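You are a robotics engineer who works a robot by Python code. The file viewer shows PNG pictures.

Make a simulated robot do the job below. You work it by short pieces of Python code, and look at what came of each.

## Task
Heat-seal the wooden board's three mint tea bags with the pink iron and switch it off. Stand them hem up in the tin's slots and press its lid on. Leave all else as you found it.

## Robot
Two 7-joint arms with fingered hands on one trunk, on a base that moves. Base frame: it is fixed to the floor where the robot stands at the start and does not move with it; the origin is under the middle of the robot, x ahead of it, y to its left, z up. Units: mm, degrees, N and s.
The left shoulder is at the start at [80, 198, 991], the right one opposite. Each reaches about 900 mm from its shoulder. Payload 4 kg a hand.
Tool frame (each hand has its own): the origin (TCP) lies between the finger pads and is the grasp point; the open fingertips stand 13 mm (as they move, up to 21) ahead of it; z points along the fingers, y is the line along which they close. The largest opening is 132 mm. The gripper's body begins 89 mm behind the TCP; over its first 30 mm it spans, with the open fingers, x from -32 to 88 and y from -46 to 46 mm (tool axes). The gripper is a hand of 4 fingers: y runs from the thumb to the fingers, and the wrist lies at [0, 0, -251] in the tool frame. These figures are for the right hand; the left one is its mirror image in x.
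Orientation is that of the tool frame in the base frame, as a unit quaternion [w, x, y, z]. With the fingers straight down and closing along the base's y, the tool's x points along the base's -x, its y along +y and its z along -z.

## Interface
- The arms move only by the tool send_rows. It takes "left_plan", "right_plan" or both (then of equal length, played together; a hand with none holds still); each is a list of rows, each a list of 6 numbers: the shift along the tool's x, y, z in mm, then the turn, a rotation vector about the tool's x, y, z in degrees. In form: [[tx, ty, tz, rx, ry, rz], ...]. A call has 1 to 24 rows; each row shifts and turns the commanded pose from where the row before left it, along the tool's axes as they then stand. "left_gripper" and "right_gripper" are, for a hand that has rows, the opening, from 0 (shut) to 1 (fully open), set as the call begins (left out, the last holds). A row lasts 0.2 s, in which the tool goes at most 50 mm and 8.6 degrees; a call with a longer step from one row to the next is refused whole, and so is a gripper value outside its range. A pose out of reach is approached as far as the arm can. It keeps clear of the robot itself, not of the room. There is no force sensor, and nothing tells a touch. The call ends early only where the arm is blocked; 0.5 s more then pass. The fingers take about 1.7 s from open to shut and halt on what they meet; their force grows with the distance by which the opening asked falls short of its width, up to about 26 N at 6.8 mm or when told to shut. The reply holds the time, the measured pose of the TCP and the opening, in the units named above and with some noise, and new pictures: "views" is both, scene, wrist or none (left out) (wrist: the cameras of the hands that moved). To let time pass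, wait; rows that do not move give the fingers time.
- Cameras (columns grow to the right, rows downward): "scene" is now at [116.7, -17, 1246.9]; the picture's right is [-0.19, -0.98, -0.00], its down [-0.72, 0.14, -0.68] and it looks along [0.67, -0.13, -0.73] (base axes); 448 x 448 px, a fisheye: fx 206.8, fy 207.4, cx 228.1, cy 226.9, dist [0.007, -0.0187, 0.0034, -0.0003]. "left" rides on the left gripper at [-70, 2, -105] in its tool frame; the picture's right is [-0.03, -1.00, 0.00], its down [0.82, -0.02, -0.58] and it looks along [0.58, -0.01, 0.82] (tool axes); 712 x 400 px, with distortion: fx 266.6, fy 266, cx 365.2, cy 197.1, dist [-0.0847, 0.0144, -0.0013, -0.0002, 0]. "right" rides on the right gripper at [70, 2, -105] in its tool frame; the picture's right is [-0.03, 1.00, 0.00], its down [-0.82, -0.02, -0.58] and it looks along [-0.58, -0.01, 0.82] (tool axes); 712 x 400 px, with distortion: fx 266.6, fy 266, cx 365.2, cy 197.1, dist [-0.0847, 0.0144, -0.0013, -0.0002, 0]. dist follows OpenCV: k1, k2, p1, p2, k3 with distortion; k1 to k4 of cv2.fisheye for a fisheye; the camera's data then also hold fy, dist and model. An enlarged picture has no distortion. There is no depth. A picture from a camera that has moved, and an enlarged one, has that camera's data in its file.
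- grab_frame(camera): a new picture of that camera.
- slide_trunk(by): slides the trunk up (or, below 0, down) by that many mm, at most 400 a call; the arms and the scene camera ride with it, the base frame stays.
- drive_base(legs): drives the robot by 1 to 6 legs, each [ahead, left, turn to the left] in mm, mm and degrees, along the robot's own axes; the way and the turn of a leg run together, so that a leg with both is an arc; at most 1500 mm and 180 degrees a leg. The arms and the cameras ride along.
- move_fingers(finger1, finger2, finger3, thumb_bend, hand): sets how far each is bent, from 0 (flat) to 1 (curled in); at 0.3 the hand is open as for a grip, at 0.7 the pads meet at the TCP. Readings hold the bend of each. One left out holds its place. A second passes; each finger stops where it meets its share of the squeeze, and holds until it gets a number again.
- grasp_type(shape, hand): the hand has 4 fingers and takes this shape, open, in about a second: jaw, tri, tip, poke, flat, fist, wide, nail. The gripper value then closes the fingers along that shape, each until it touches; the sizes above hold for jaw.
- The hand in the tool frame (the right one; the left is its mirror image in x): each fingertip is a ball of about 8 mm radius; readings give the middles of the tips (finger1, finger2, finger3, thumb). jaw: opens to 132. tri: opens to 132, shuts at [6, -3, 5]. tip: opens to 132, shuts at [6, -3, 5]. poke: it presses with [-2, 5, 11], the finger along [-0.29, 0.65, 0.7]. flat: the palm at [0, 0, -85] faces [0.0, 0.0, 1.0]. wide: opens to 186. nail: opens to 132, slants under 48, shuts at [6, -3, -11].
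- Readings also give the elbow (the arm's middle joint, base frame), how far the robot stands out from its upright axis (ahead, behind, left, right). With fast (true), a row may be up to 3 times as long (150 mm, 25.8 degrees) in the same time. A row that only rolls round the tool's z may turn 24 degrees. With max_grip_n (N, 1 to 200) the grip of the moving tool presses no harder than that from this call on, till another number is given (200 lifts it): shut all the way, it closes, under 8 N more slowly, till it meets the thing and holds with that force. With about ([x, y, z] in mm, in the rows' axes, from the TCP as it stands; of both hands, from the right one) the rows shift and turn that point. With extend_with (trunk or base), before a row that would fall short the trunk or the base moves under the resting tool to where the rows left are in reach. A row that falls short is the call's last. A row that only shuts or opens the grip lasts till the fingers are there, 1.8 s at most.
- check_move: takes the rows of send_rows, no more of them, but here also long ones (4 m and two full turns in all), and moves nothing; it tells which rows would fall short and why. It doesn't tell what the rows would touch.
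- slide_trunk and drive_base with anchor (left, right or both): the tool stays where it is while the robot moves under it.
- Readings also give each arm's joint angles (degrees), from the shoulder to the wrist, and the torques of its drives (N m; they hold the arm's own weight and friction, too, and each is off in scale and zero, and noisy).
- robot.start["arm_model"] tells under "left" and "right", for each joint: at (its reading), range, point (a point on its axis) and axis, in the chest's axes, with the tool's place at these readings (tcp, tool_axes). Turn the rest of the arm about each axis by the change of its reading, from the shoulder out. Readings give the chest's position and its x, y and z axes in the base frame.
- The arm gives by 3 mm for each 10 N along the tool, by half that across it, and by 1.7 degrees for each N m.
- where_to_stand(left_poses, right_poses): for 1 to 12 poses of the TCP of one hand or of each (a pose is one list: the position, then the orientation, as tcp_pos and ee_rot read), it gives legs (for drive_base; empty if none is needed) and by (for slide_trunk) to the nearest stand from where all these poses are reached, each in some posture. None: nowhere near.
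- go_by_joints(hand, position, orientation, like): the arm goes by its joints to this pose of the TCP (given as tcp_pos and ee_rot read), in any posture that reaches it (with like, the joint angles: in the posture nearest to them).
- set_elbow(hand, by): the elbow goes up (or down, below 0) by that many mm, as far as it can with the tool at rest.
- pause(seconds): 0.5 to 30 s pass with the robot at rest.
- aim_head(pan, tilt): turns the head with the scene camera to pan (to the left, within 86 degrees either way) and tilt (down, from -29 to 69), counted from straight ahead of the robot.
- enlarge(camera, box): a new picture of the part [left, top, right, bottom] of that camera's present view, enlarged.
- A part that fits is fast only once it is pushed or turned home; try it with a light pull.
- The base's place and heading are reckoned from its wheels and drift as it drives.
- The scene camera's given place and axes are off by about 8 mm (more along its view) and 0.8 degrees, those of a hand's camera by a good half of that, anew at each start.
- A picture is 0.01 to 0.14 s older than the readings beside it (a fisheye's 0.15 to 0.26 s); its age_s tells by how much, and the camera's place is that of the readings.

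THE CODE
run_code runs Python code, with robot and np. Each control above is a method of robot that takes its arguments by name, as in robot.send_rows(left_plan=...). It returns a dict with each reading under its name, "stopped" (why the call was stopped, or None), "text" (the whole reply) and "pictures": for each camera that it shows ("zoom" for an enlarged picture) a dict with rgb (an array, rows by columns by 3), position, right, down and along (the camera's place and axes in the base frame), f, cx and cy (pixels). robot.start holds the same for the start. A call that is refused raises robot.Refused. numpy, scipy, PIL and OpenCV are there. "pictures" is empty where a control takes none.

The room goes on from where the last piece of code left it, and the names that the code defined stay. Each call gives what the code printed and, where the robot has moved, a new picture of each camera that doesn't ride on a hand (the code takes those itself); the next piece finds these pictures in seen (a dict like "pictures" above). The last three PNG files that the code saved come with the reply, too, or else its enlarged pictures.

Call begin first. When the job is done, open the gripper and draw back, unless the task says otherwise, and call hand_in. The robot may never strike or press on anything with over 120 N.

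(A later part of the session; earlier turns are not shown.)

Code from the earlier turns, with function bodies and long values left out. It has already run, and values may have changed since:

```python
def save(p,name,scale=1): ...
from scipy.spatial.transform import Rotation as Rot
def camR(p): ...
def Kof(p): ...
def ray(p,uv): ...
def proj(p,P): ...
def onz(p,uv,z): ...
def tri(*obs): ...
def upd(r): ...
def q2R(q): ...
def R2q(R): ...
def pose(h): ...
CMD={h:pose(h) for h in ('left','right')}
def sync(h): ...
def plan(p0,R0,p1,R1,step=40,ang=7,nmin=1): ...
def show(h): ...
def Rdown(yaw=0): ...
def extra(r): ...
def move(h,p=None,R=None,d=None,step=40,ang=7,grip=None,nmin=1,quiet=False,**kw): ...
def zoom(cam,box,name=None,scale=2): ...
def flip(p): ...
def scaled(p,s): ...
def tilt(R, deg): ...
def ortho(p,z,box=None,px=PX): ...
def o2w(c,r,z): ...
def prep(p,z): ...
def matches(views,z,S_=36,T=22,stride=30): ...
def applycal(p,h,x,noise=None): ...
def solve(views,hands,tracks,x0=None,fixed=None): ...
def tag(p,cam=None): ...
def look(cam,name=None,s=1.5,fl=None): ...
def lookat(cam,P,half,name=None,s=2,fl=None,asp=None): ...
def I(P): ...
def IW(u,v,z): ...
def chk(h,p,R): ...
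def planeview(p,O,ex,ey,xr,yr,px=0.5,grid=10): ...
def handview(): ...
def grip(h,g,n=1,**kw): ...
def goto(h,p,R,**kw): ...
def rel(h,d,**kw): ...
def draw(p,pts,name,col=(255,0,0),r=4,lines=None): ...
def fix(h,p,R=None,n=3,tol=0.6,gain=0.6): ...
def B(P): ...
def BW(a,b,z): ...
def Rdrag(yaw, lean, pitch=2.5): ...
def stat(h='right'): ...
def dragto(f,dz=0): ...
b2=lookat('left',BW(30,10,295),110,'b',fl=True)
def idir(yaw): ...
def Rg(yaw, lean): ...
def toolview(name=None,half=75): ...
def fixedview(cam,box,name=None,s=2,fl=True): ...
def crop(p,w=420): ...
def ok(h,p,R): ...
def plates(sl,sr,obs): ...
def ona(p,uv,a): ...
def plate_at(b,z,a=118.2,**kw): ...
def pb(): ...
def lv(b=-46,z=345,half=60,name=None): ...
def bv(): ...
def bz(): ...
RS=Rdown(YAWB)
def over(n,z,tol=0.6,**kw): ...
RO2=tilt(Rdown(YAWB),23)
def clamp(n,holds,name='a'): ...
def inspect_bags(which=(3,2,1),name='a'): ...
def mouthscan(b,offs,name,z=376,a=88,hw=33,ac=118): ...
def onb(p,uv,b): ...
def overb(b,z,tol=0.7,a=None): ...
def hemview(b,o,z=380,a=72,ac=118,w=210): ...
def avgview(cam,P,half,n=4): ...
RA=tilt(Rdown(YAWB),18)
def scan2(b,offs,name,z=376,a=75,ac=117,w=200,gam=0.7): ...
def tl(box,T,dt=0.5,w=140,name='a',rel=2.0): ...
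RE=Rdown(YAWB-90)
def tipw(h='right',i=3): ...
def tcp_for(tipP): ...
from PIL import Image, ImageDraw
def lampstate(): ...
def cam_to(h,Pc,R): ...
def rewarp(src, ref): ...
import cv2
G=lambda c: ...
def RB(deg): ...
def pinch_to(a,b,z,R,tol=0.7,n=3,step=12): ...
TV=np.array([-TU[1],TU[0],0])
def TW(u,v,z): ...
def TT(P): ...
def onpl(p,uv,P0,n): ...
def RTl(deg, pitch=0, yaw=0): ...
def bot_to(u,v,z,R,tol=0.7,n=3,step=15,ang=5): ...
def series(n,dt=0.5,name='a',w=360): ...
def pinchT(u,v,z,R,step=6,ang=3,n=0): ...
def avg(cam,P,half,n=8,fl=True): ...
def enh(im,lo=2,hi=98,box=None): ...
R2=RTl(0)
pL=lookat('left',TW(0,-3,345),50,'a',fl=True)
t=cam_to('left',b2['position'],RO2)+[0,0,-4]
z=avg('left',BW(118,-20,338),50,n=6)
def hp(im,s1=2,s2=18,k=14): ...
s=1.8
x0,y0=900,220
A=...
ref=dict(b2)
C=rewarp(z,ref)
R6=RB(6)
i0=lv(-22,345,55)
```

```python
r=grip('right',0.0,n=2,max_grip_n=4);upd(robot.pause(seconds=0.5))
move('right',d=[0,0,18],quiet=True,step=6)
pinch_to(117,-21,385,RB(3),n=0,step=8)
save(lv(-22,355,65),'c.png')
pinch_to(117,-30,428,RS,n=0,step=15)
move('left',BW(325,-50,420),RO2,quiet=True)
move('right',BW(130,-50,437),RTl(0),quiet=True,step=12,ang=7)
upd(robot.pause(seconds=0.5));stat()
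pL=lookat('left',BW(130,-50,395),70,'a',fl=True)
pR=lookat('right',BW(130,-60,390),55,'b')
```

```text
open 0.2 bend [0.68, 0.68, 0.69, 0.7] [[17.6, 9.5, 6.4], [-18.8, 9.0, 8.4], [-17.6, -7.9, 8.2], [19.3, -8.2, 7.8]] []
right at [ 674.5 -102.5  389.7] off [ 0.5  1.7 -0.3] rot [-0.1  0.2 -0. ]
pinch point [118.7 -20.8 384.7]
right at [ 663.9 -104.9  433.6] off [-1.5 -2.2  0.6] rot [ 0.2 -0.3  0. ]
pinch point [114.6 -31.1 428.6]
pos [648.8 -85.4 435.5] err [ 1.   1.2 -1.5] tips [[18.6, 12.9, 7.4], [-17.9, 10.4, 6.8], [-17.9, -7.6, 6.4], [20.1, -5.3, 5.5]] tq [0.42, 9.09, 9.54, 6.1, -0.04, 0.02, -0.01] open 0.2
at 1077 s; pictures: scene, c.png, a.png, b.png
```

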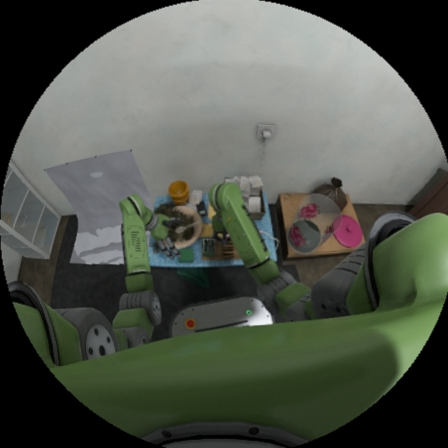

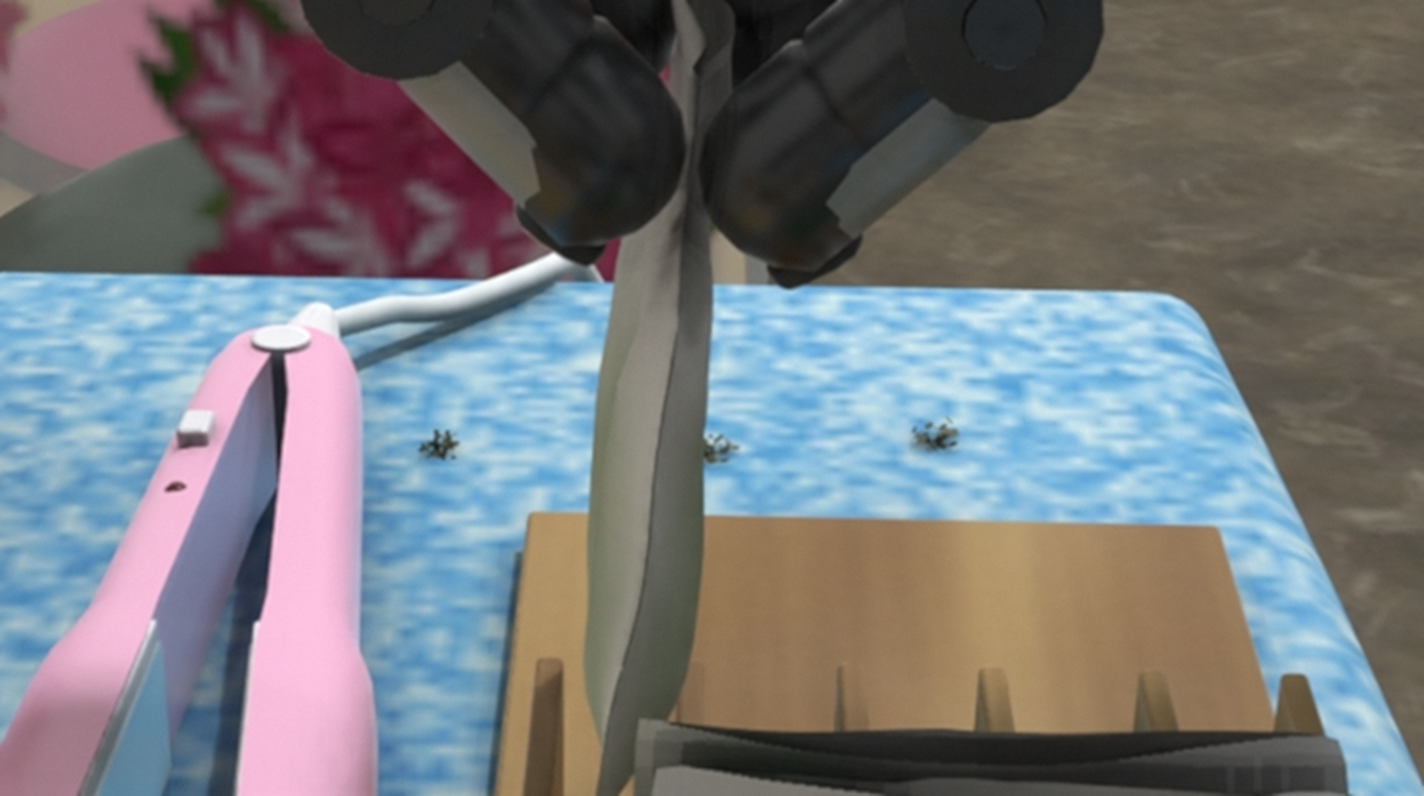

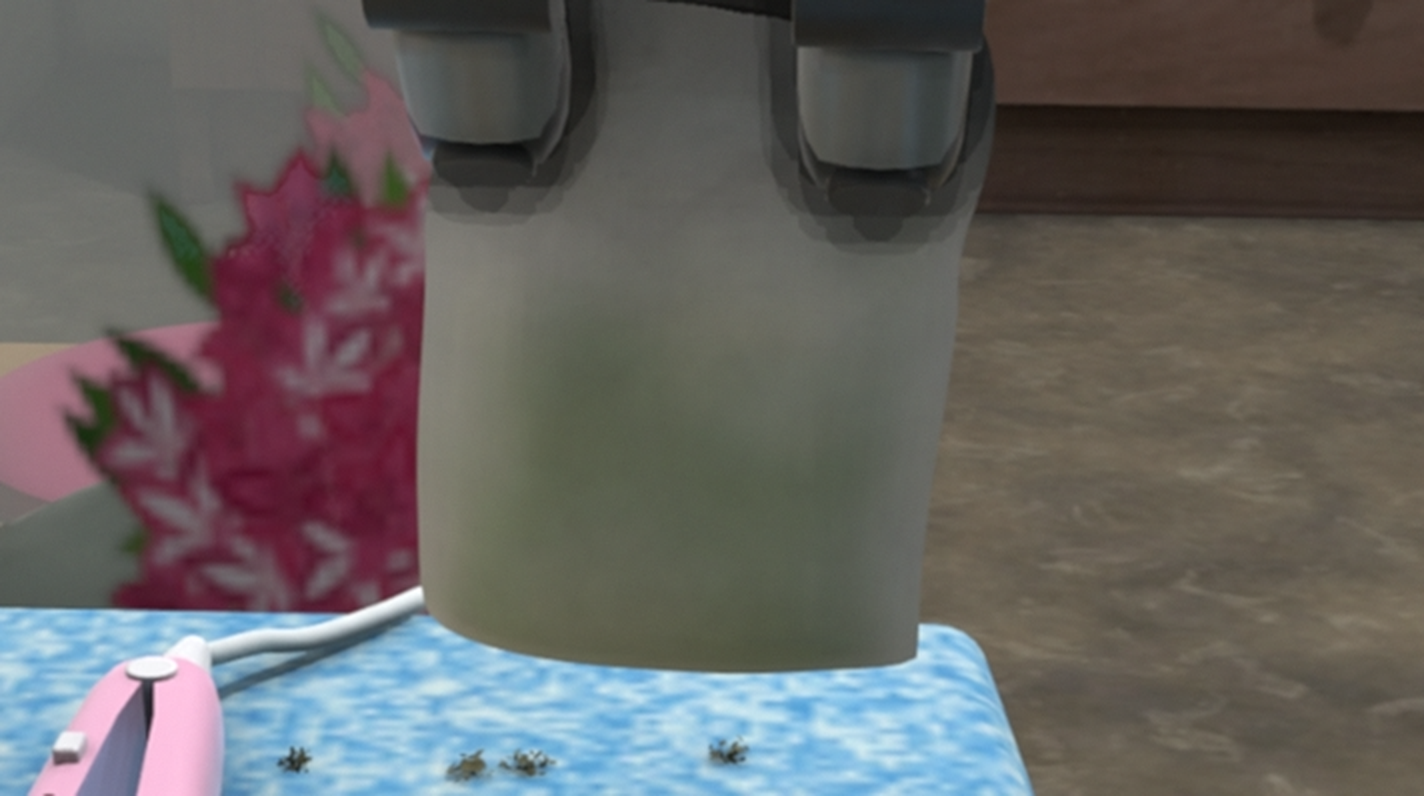

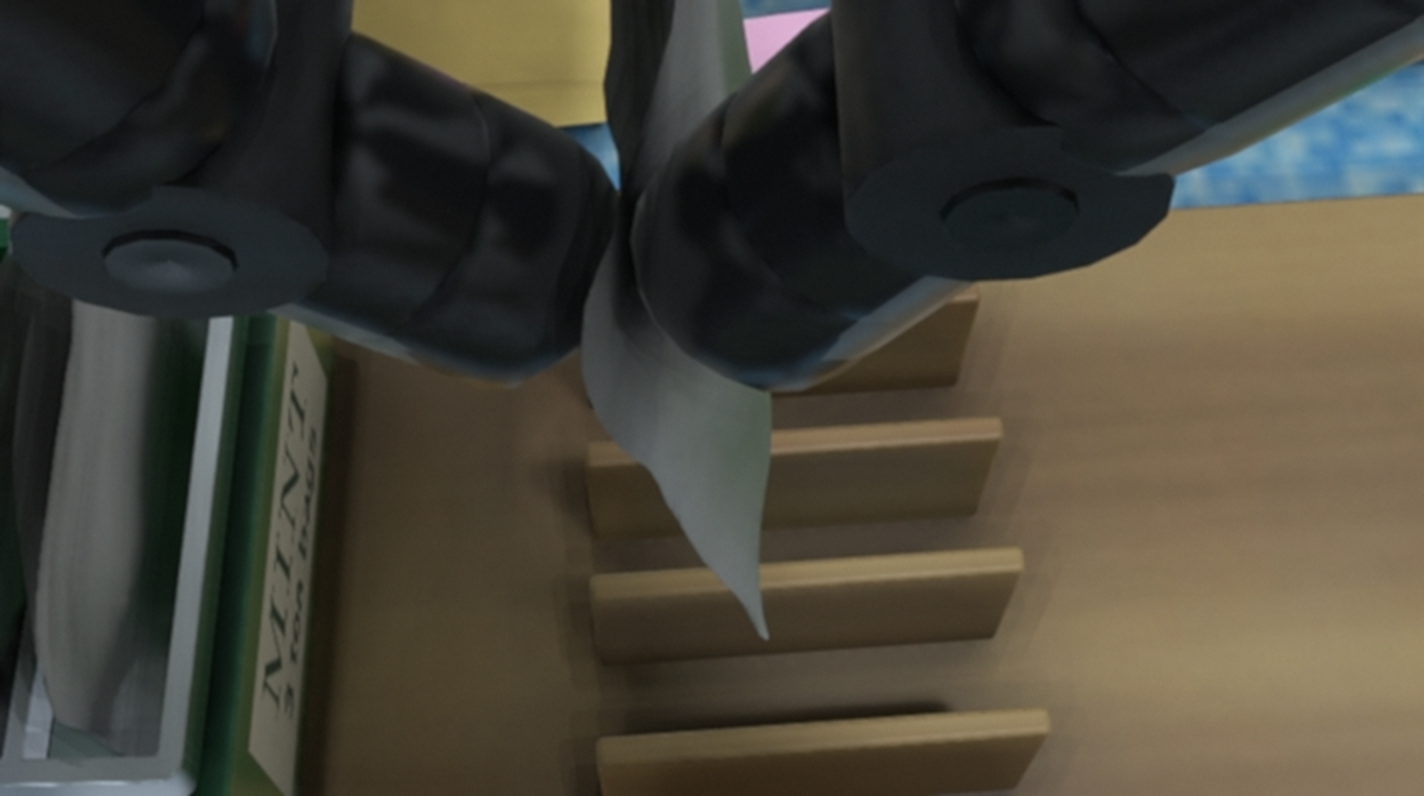

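```python
pt,Rt=pose('right')
P,e=tri((pR,(767,640)),(pL,(917,657)));nb=Rt.inv().apply(P-pt);print('near bottom tool',nb,e)
n=Rt.apply([0,1,0])
for uv in ((424,605),(418,480),(700,672),(935,420),(993,90)):
    print(uv,Rt.inv().apply(onpl(pL,uv,P,n)-pt))
fb=Rt.inv().apply(onpl(pL,(423,595),P,n)-pt)
bot=np.array([(nb[0]+fb[0])/2,nb[1],nb[2]+1]);print(bot)
R3=RTl(7)
bot_to(0,-60,368,R3,n=0)
bot_to(-1.5,16.5,368,R3,n=0)
bot_to(-1.5,16.5,345,R3,n=2,step=8)
pL=lookat('left',TW(0,14,355),60,'a',fl=True)
pR=lookat('right',TW(-10,10,350),50,'b')
```

```text
near bottom tool [25.8 -6.7 69.9] [0.2 0.2]
(424, 605) [-27.   -6.7  66.2]
(418, 480) [-27.2  -6.7  52.3]
(700, 672) [ 2.8 -6.7 72.6]
(935, 420) [26.4 -6.7 44.1]
(993, 90) [30.  -6.7 11.4]
[-0.6 -6.7 70.9]
bottom at [ -2.3 -59.6 366.1] pinch [ -2.9 -60.6 430.4]
bottom at [  0.4  16.8 368.8] pinch [ -0.1  16.1 433. ]
right at [665.9  -2.6 416.8] off [0.1 0.3 0.6] rot [-0.1 -0.   0.2]
bottom at [ -1.4  16.7 345.6] pinch [ -2.1  15.6 409.9]
at 1082 s; pictures: scene, a.png, b.png
```

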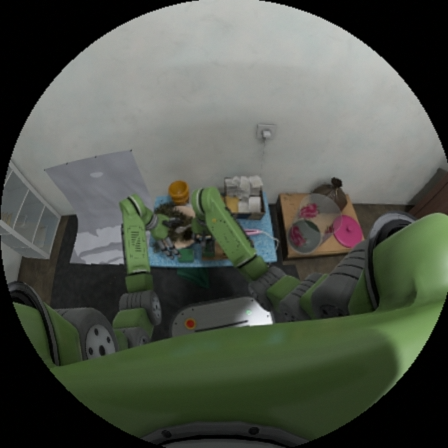

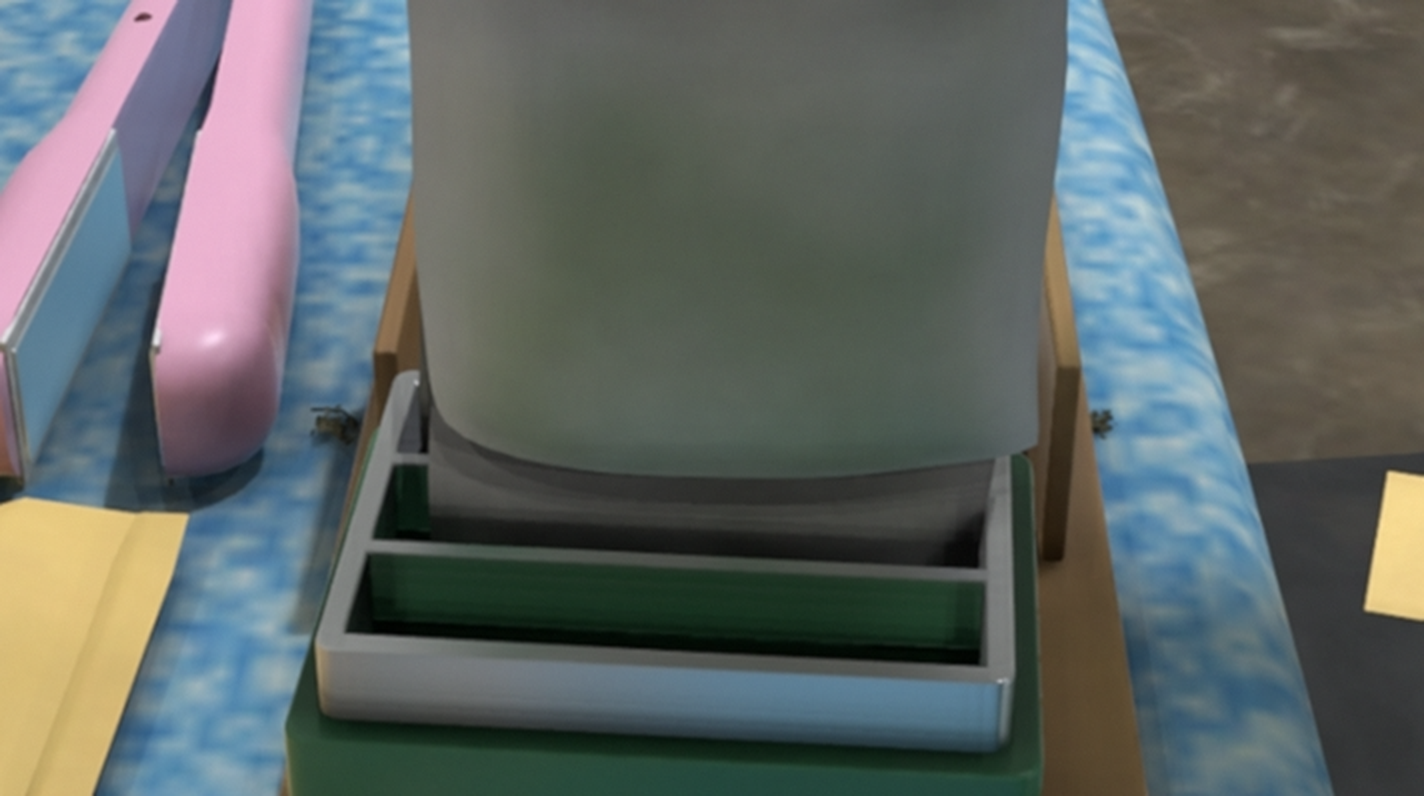

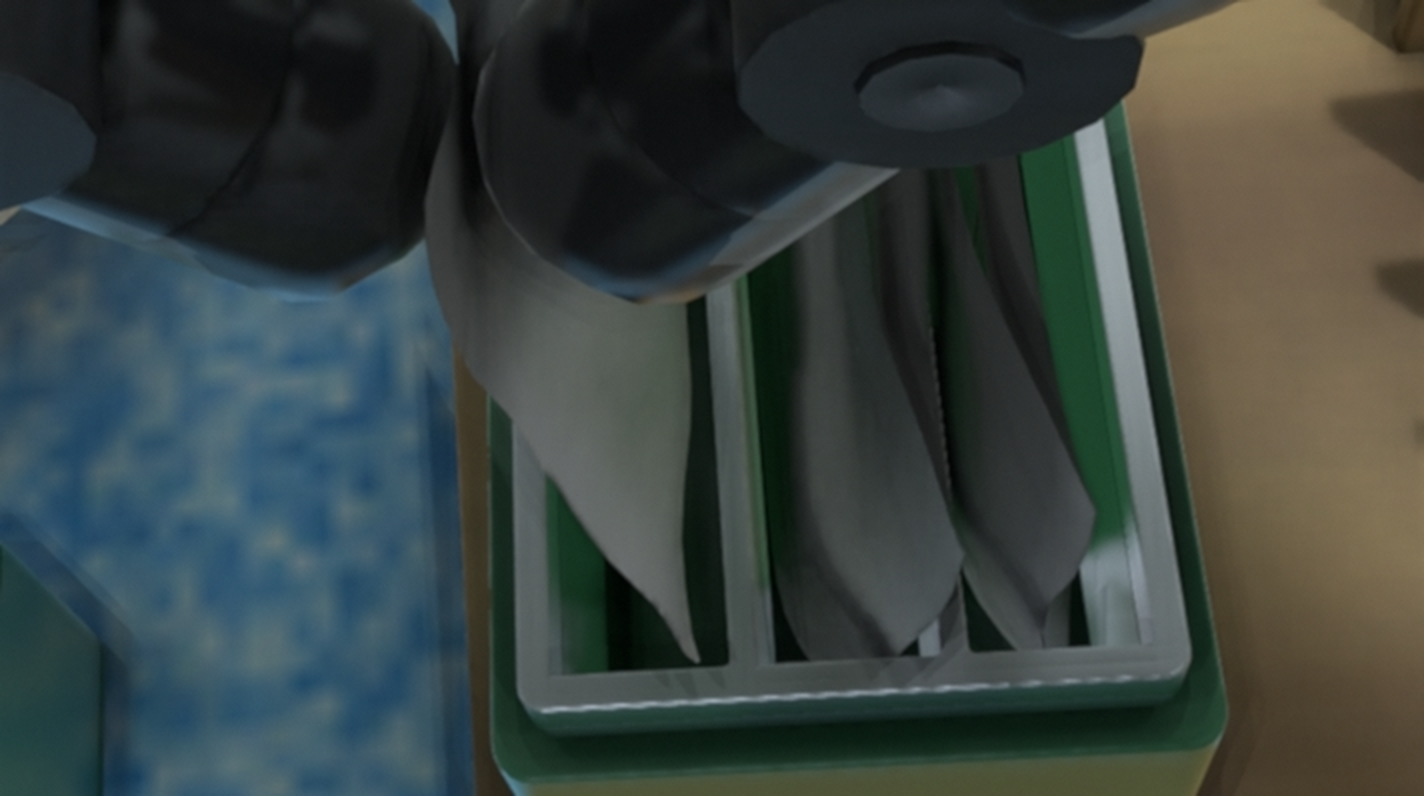

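```python
Q={}
for k,(u,v) in {'bag nb':((698,662),(1036,445)),'nr':((728,665),(984,584)),'nl':((549,674),(980,665))}.items():
    P,e=tri((pR,u),(pL,v));Q[k]=TT(P);print(k,TT(P),e)
far=TT(onpl(pL,(430,385),TW(0,14,0),TV));fs=TT(onz(pL,(356,592),334));print(far,fs)
dv=(Q['nr'][1]+Q['nl'][1])/2-1.5-Q['bag nb'][1]
du=((Q['nr'][0]-Q['bag nb'][0])+(fs[0]-far[0]))/2
print(du,dv)
du=np.clip(du,-5,5);dv=np.clip(dv,-4,4)
p_,R_=pose('right');c=TT(p_+R_.apply([0,0,7]));print(c)
pinchT(c[0]+du,c[1]+dv,c[2]-(Q['bag nb'][2]-339),R3,n=2)
pL=lookat('left',TW(0,14,350),60,'a',fl=True)
pR=lookat('right',TW(-10,10,345),50,'b')
```

```text
bag nb [-31.   11.9 349.2] [0.3 0.3]
nr [-27.3  10.7 333.1] [0.3 0.3]
nl [-27.1  23.3 333.4] [0.1 0.1]
[ 21.9  14.  353.7] [ 28.7  18.2 334. ]
5.255352539554206 3.606373883222714
[ -2.1  15.6 409.9]
right at [672.5  -0.3 405.9] off [ 0.9 -0.1 -0.7] rot [0.  0.1 0.1]
pinch [  3.8  19.4 399. ]
at 1087 s; pictures: scene, a.png, b.png
```

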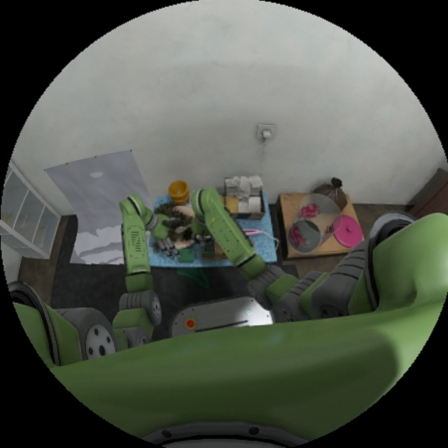

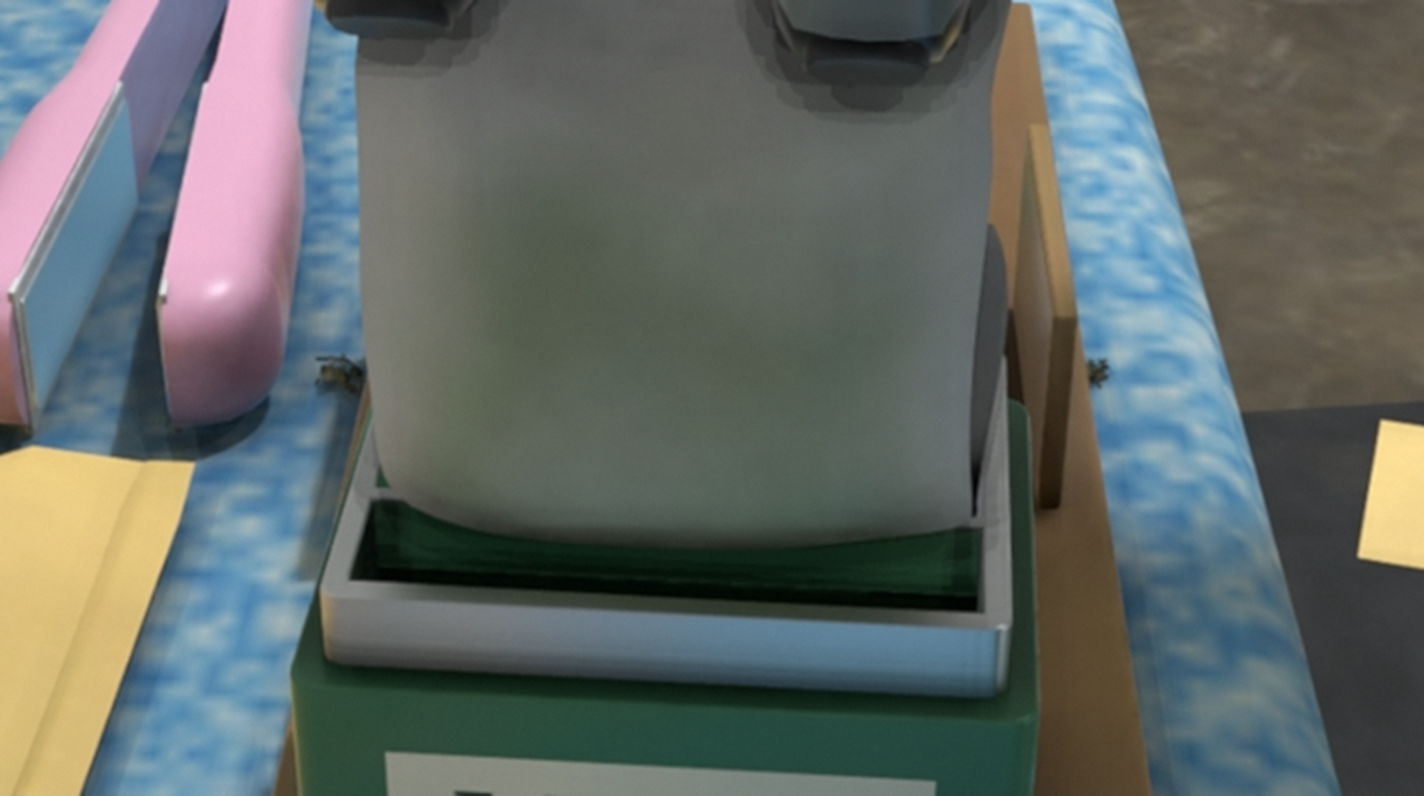

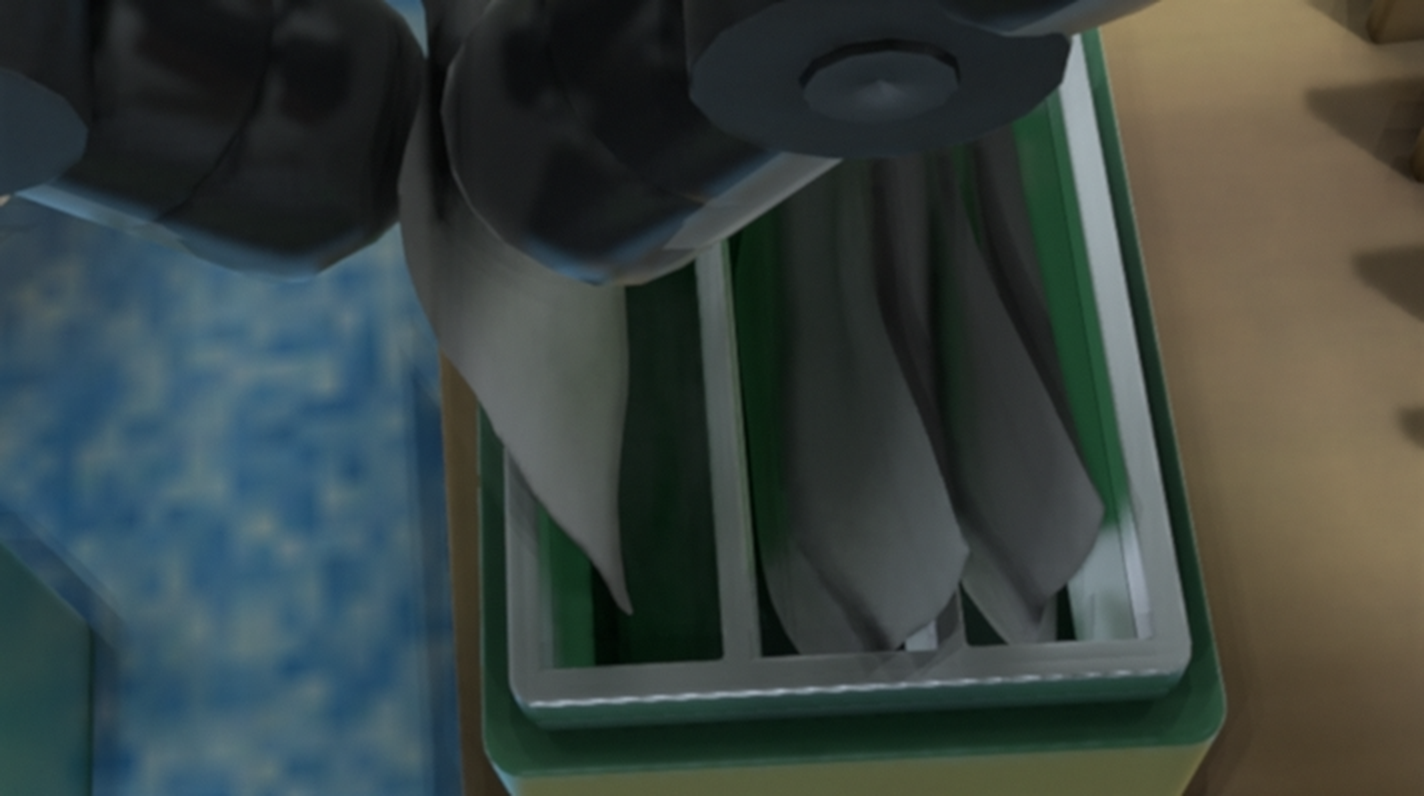

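```python
pinchT(4.0,17.5,390,R3,step=5)
pinchT(4.0,15.0,381,R3,step=5)
pL=lookat('left',TW(0,14,350),60,'a',fl=True)
pR=lookat('right',TW(-10,10,345),50,'b')
```

```text
pinch [  2.9  17.6 389.8]
pinch [  3.7  13.6 381.8]
at 1092 s; pictures: scene, a.png, b.png
```

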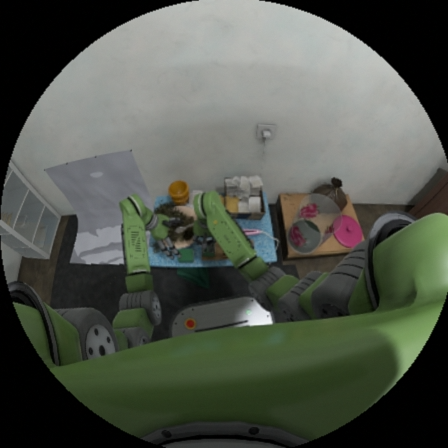

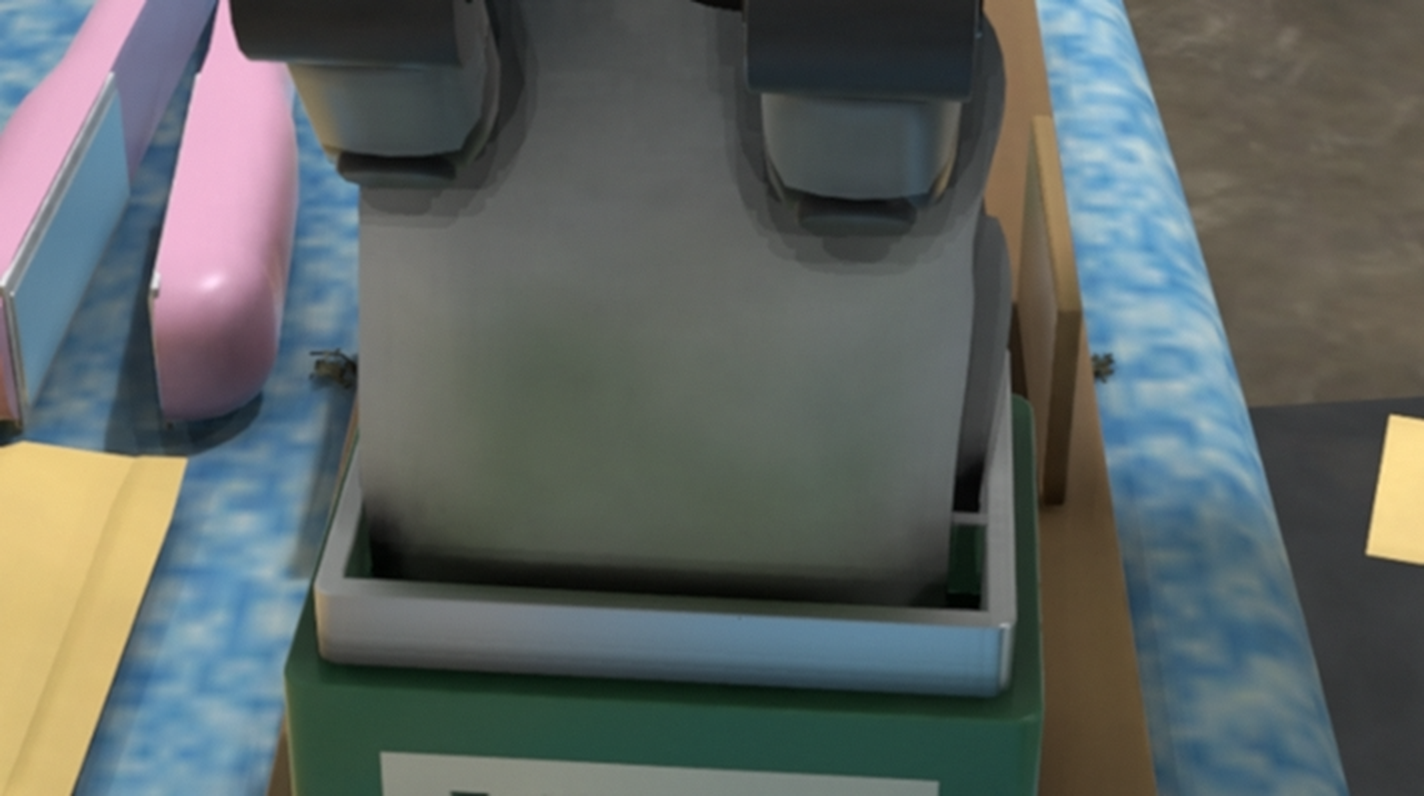

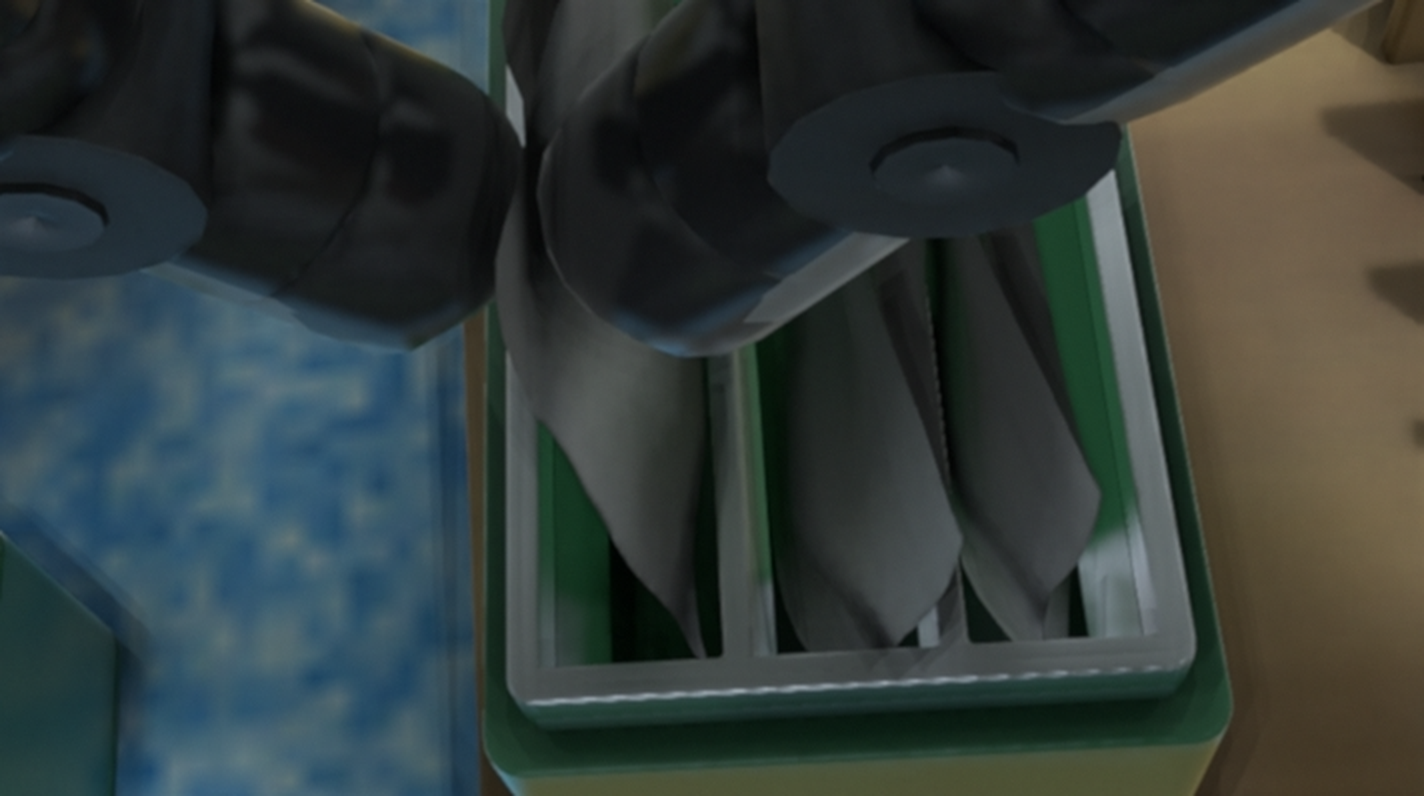

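```python
pinchT(4.0,13.5,368,RTl(4),step=5)
r=grip('right',12/132,n=3,max_grip_n=200);upd(robot.pause(seconds=0.8))
pinchT(4,14,388,RTl(2),step=10)
pinchT(25,0,430,RTl(0),step=20)
upd(robot.pause(seconds=0.5))
pL=lookat('left',TW(0,5,345),50,'a',fl=True)
pR=lookat('right',TW(0,0,345),55,'b')
```

```text
pinch [  4.5  14.5 367.8]
open 13.5 bend [0.66, 0.66, 0.66, 0.66] [[18.3, 14.1, 5.2], [-18.5, 14.3, 4.5], [-18.1, -14.1, 5.1], [19.6, -13.6, 4.6]] []
pinch [  5.   16.4 388.3]
pinch [ 22.   -3.4 429.7]
at 1099 s; pictures: scene, a.png, b.png
```

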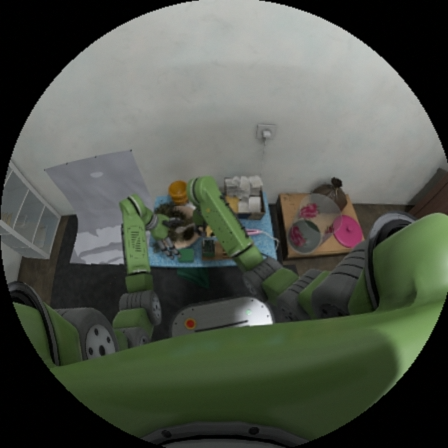

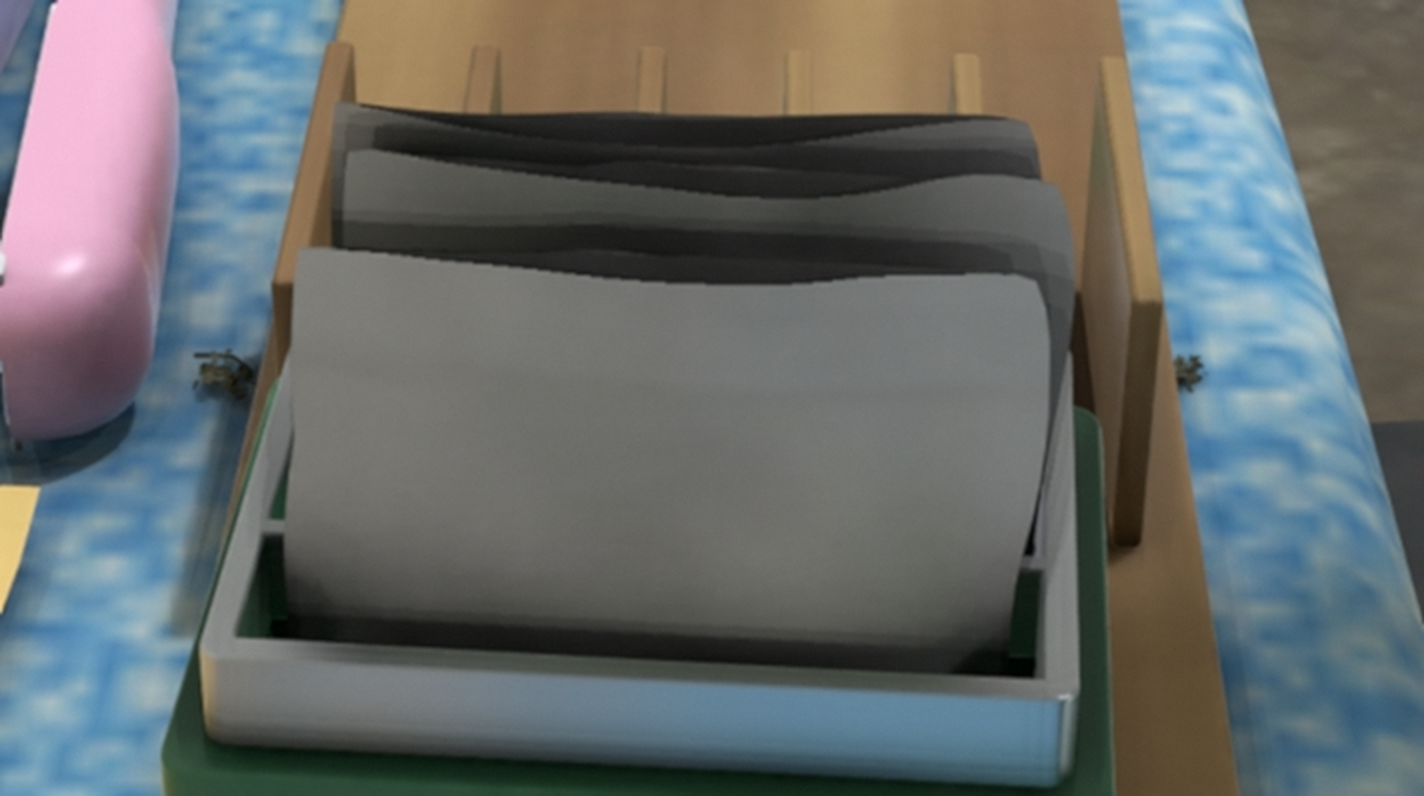

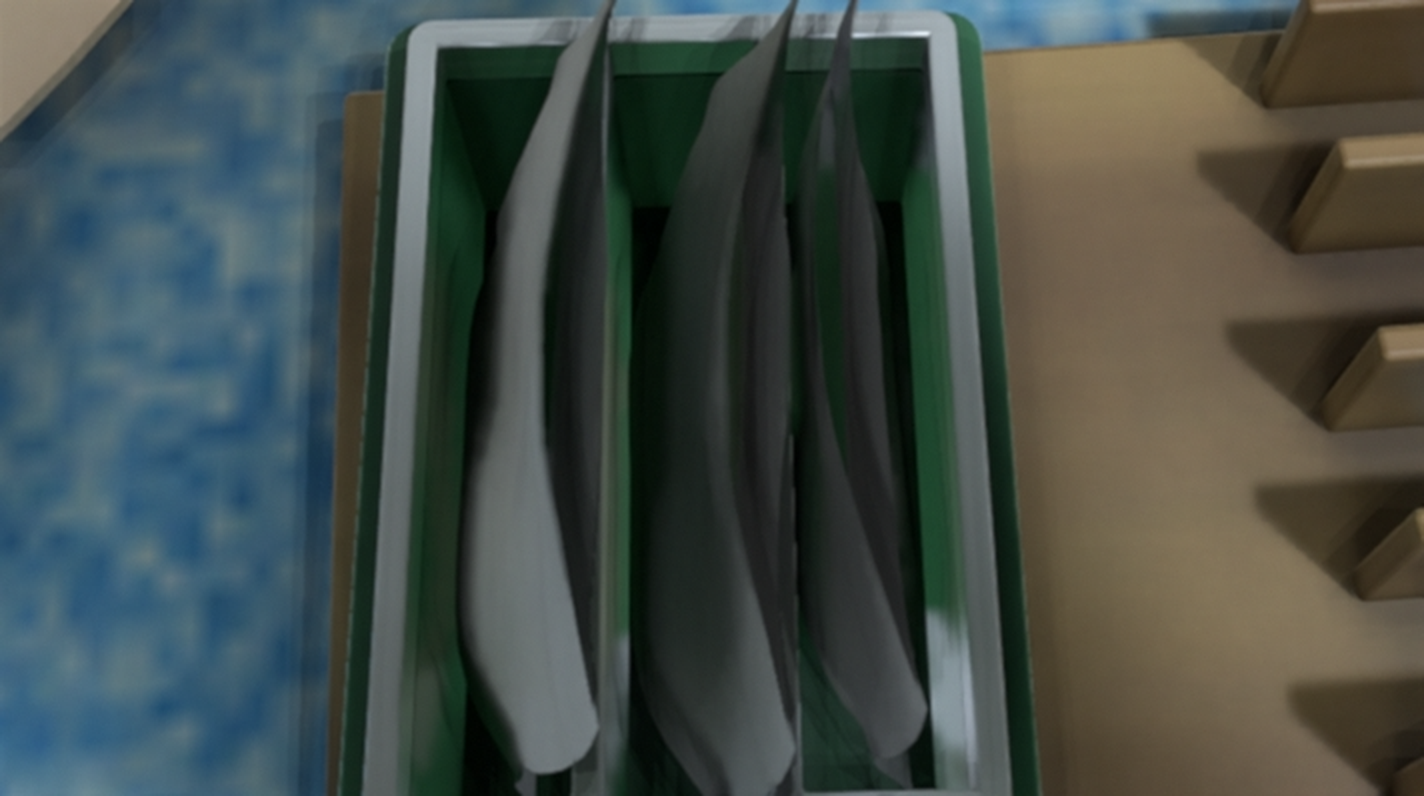

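```python
RP=RE*Rot.from_euler('y',10,degrees=True)
move('right',BW(38,-14,420),RE,quiet=True)
r=grip('right',32/132,n=3,max_grip_n=200)
mid=np.array([-18,0,5.])
def push_to(a,b,z,n=0,step=10):
    t=BW(a,b,z)-RP.apply(mid);p,Rm=pose('right');e=CMD['right'][0]-p
    move('right',t+e,RP,quiet=True,step=step)
    if n: fix('right',t,RP,n=n,tol=0.8,gain=0.5)
    print('tips',[B(tipw('right',i)).round(1).tolist() for i in range(4)])
move('left',BW(290,25,420),RA,quiet=True)
push_to(37,3,345,step=30)
push_to(37,3,312,n=2)
pL=lookat('left',BW(50,20,305),90,'a',fl=True)
pR=lookat('right',BW(45,25,300),95,'b')
```

```text
open 32.6 bend [0.61, 0.6, 0.61, 0.6] [[18.2, 24.2, 4.9], [-18.4, 25.0, 5.0], [-18.2, -22.8, 5.1], [18.7, -24.6, 4.7]] []
tips [[62.9, -32.7, 352.6], [63.5, 3.3, 346.0], [14.4, 2.6, 346.3], [14.1, -33.3, 352.7]]
right at [ 668.7 -184.6  319.2] off [ 0.7 -0.3 -0.8] rot [ 0.1 -0.1  0.3]
tips [[60.9, -32.0, 317.6], [61.9, 4.1, 311.2], [12.8, 3.8, 311.5], [12.1, -32.2, 317.7]]
at 1106 s; pictures: scene, a.png, b.png
```

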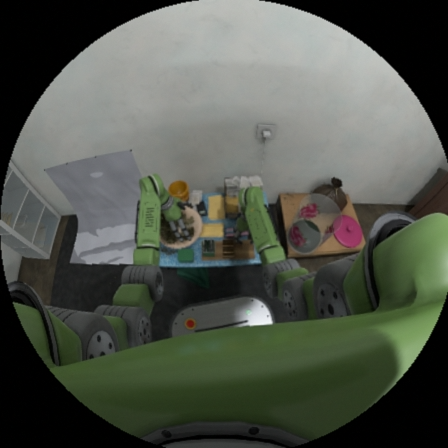

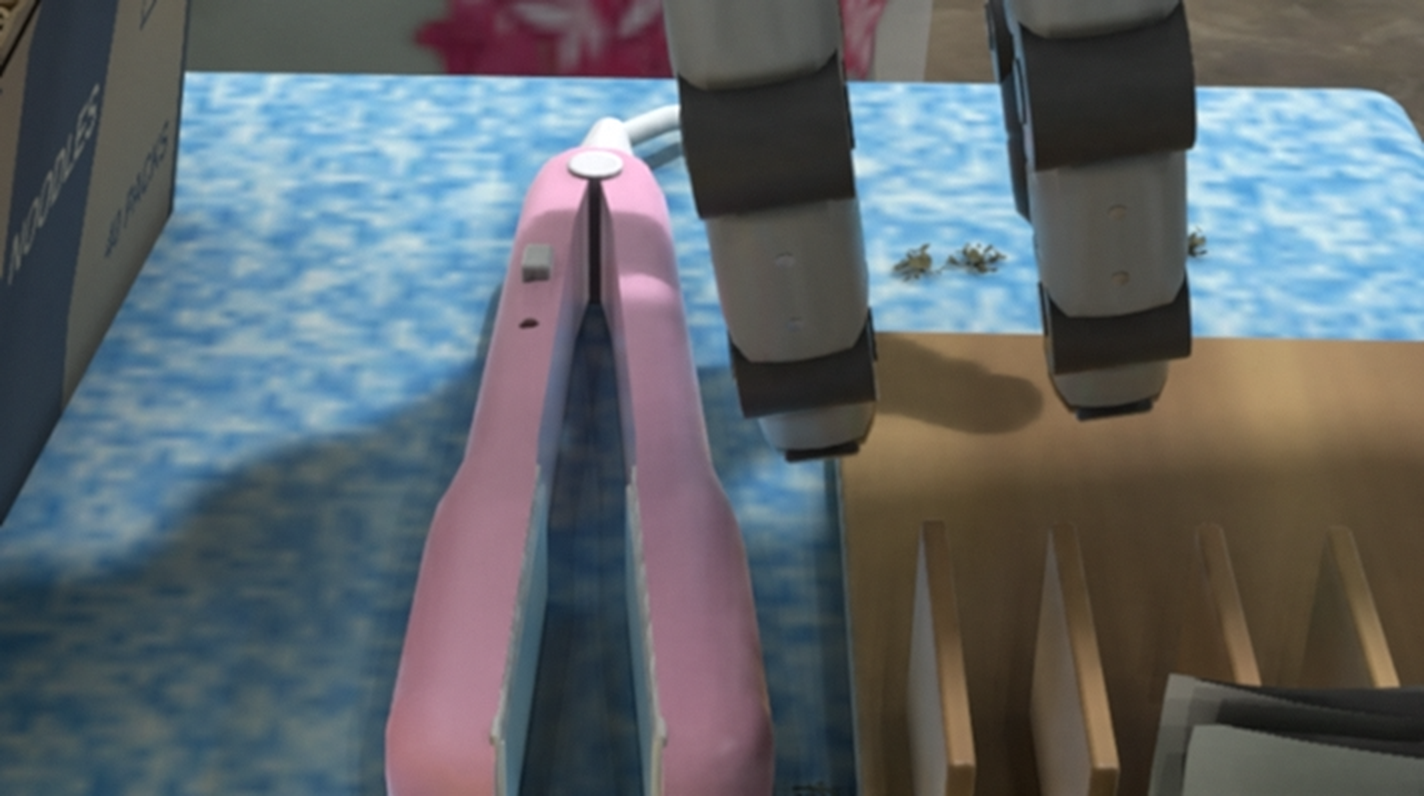

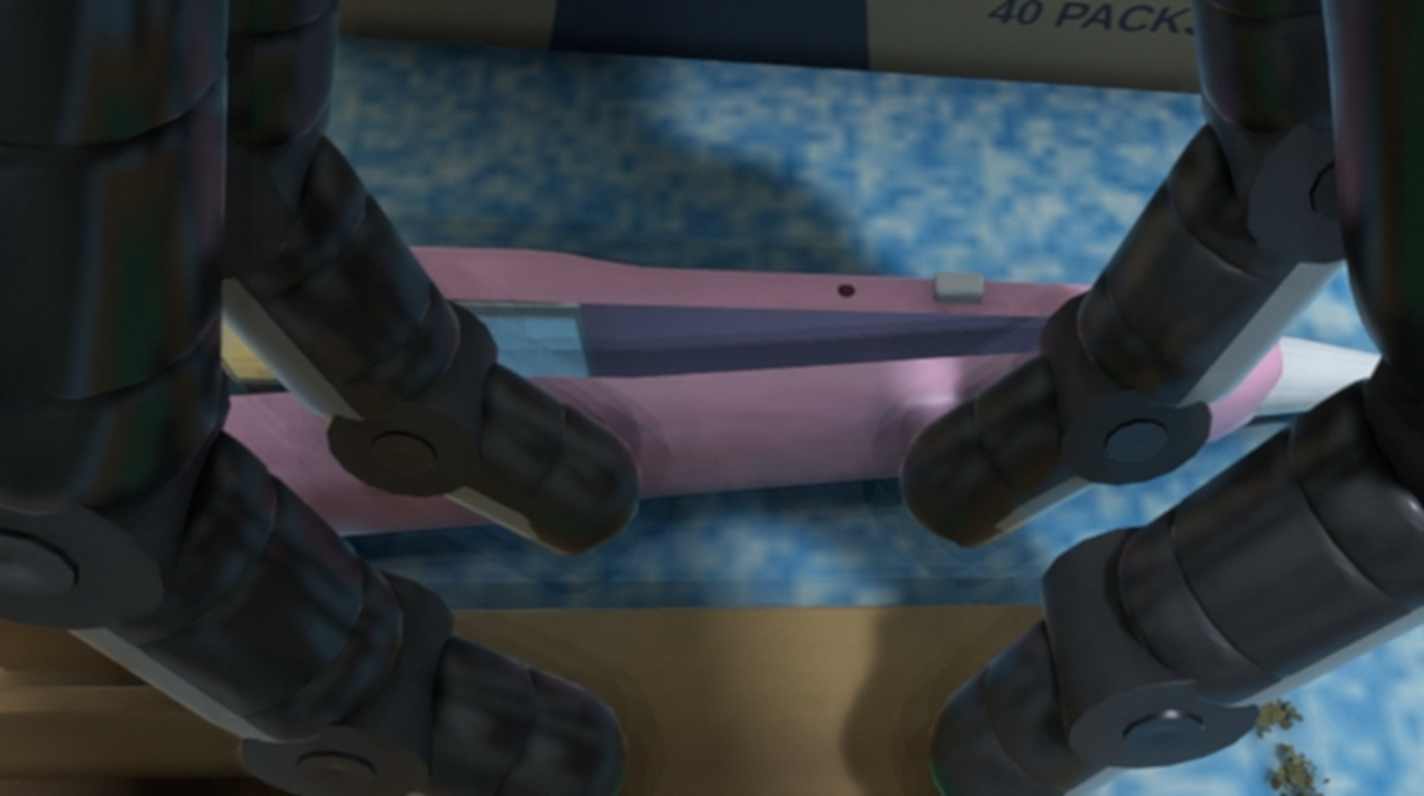

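```python
push_to(37,4,298.5,step=6)
push_to(37,9,295.5,step=3)
push_to(37,24,294,step=3);stat()
pL=lookat('left',BW(55,40,300),100,'a',fl=True)
```

```text
tips [[63.7, -31.4, 304.5], [64.4, 4.6, 298.0], [15.3, 3.9, 298.3], [14.9, -32.0, 304.7]]
tips [[58.3, -28.4, 303.6], [58.9, 7.6, 297.1], [9.8, 6.8, 297.4], [9.5, -29.1, 303.8]]
tips [[63.0, -9.8, 300.7], [63.6, 26.2, 294.2], [14.5, 25.4, 294.6], [14.2, -10.5, 300.9]]
pos [ 690.6 -186.4  302.3] err [ 0.5  2.2 -0.3] tips [[18.2, 24.2, 4.9], [-18.4, 25.0, 5.0], [-17.8, -24.1, 4.7], [18.7, -24.6, 4.7]] tq [0.62, 12.66, 9.56, 5.63, 0.11, 0.08, -0.04] open 32.6
at 1109 s; pictures: scene, a.png
```

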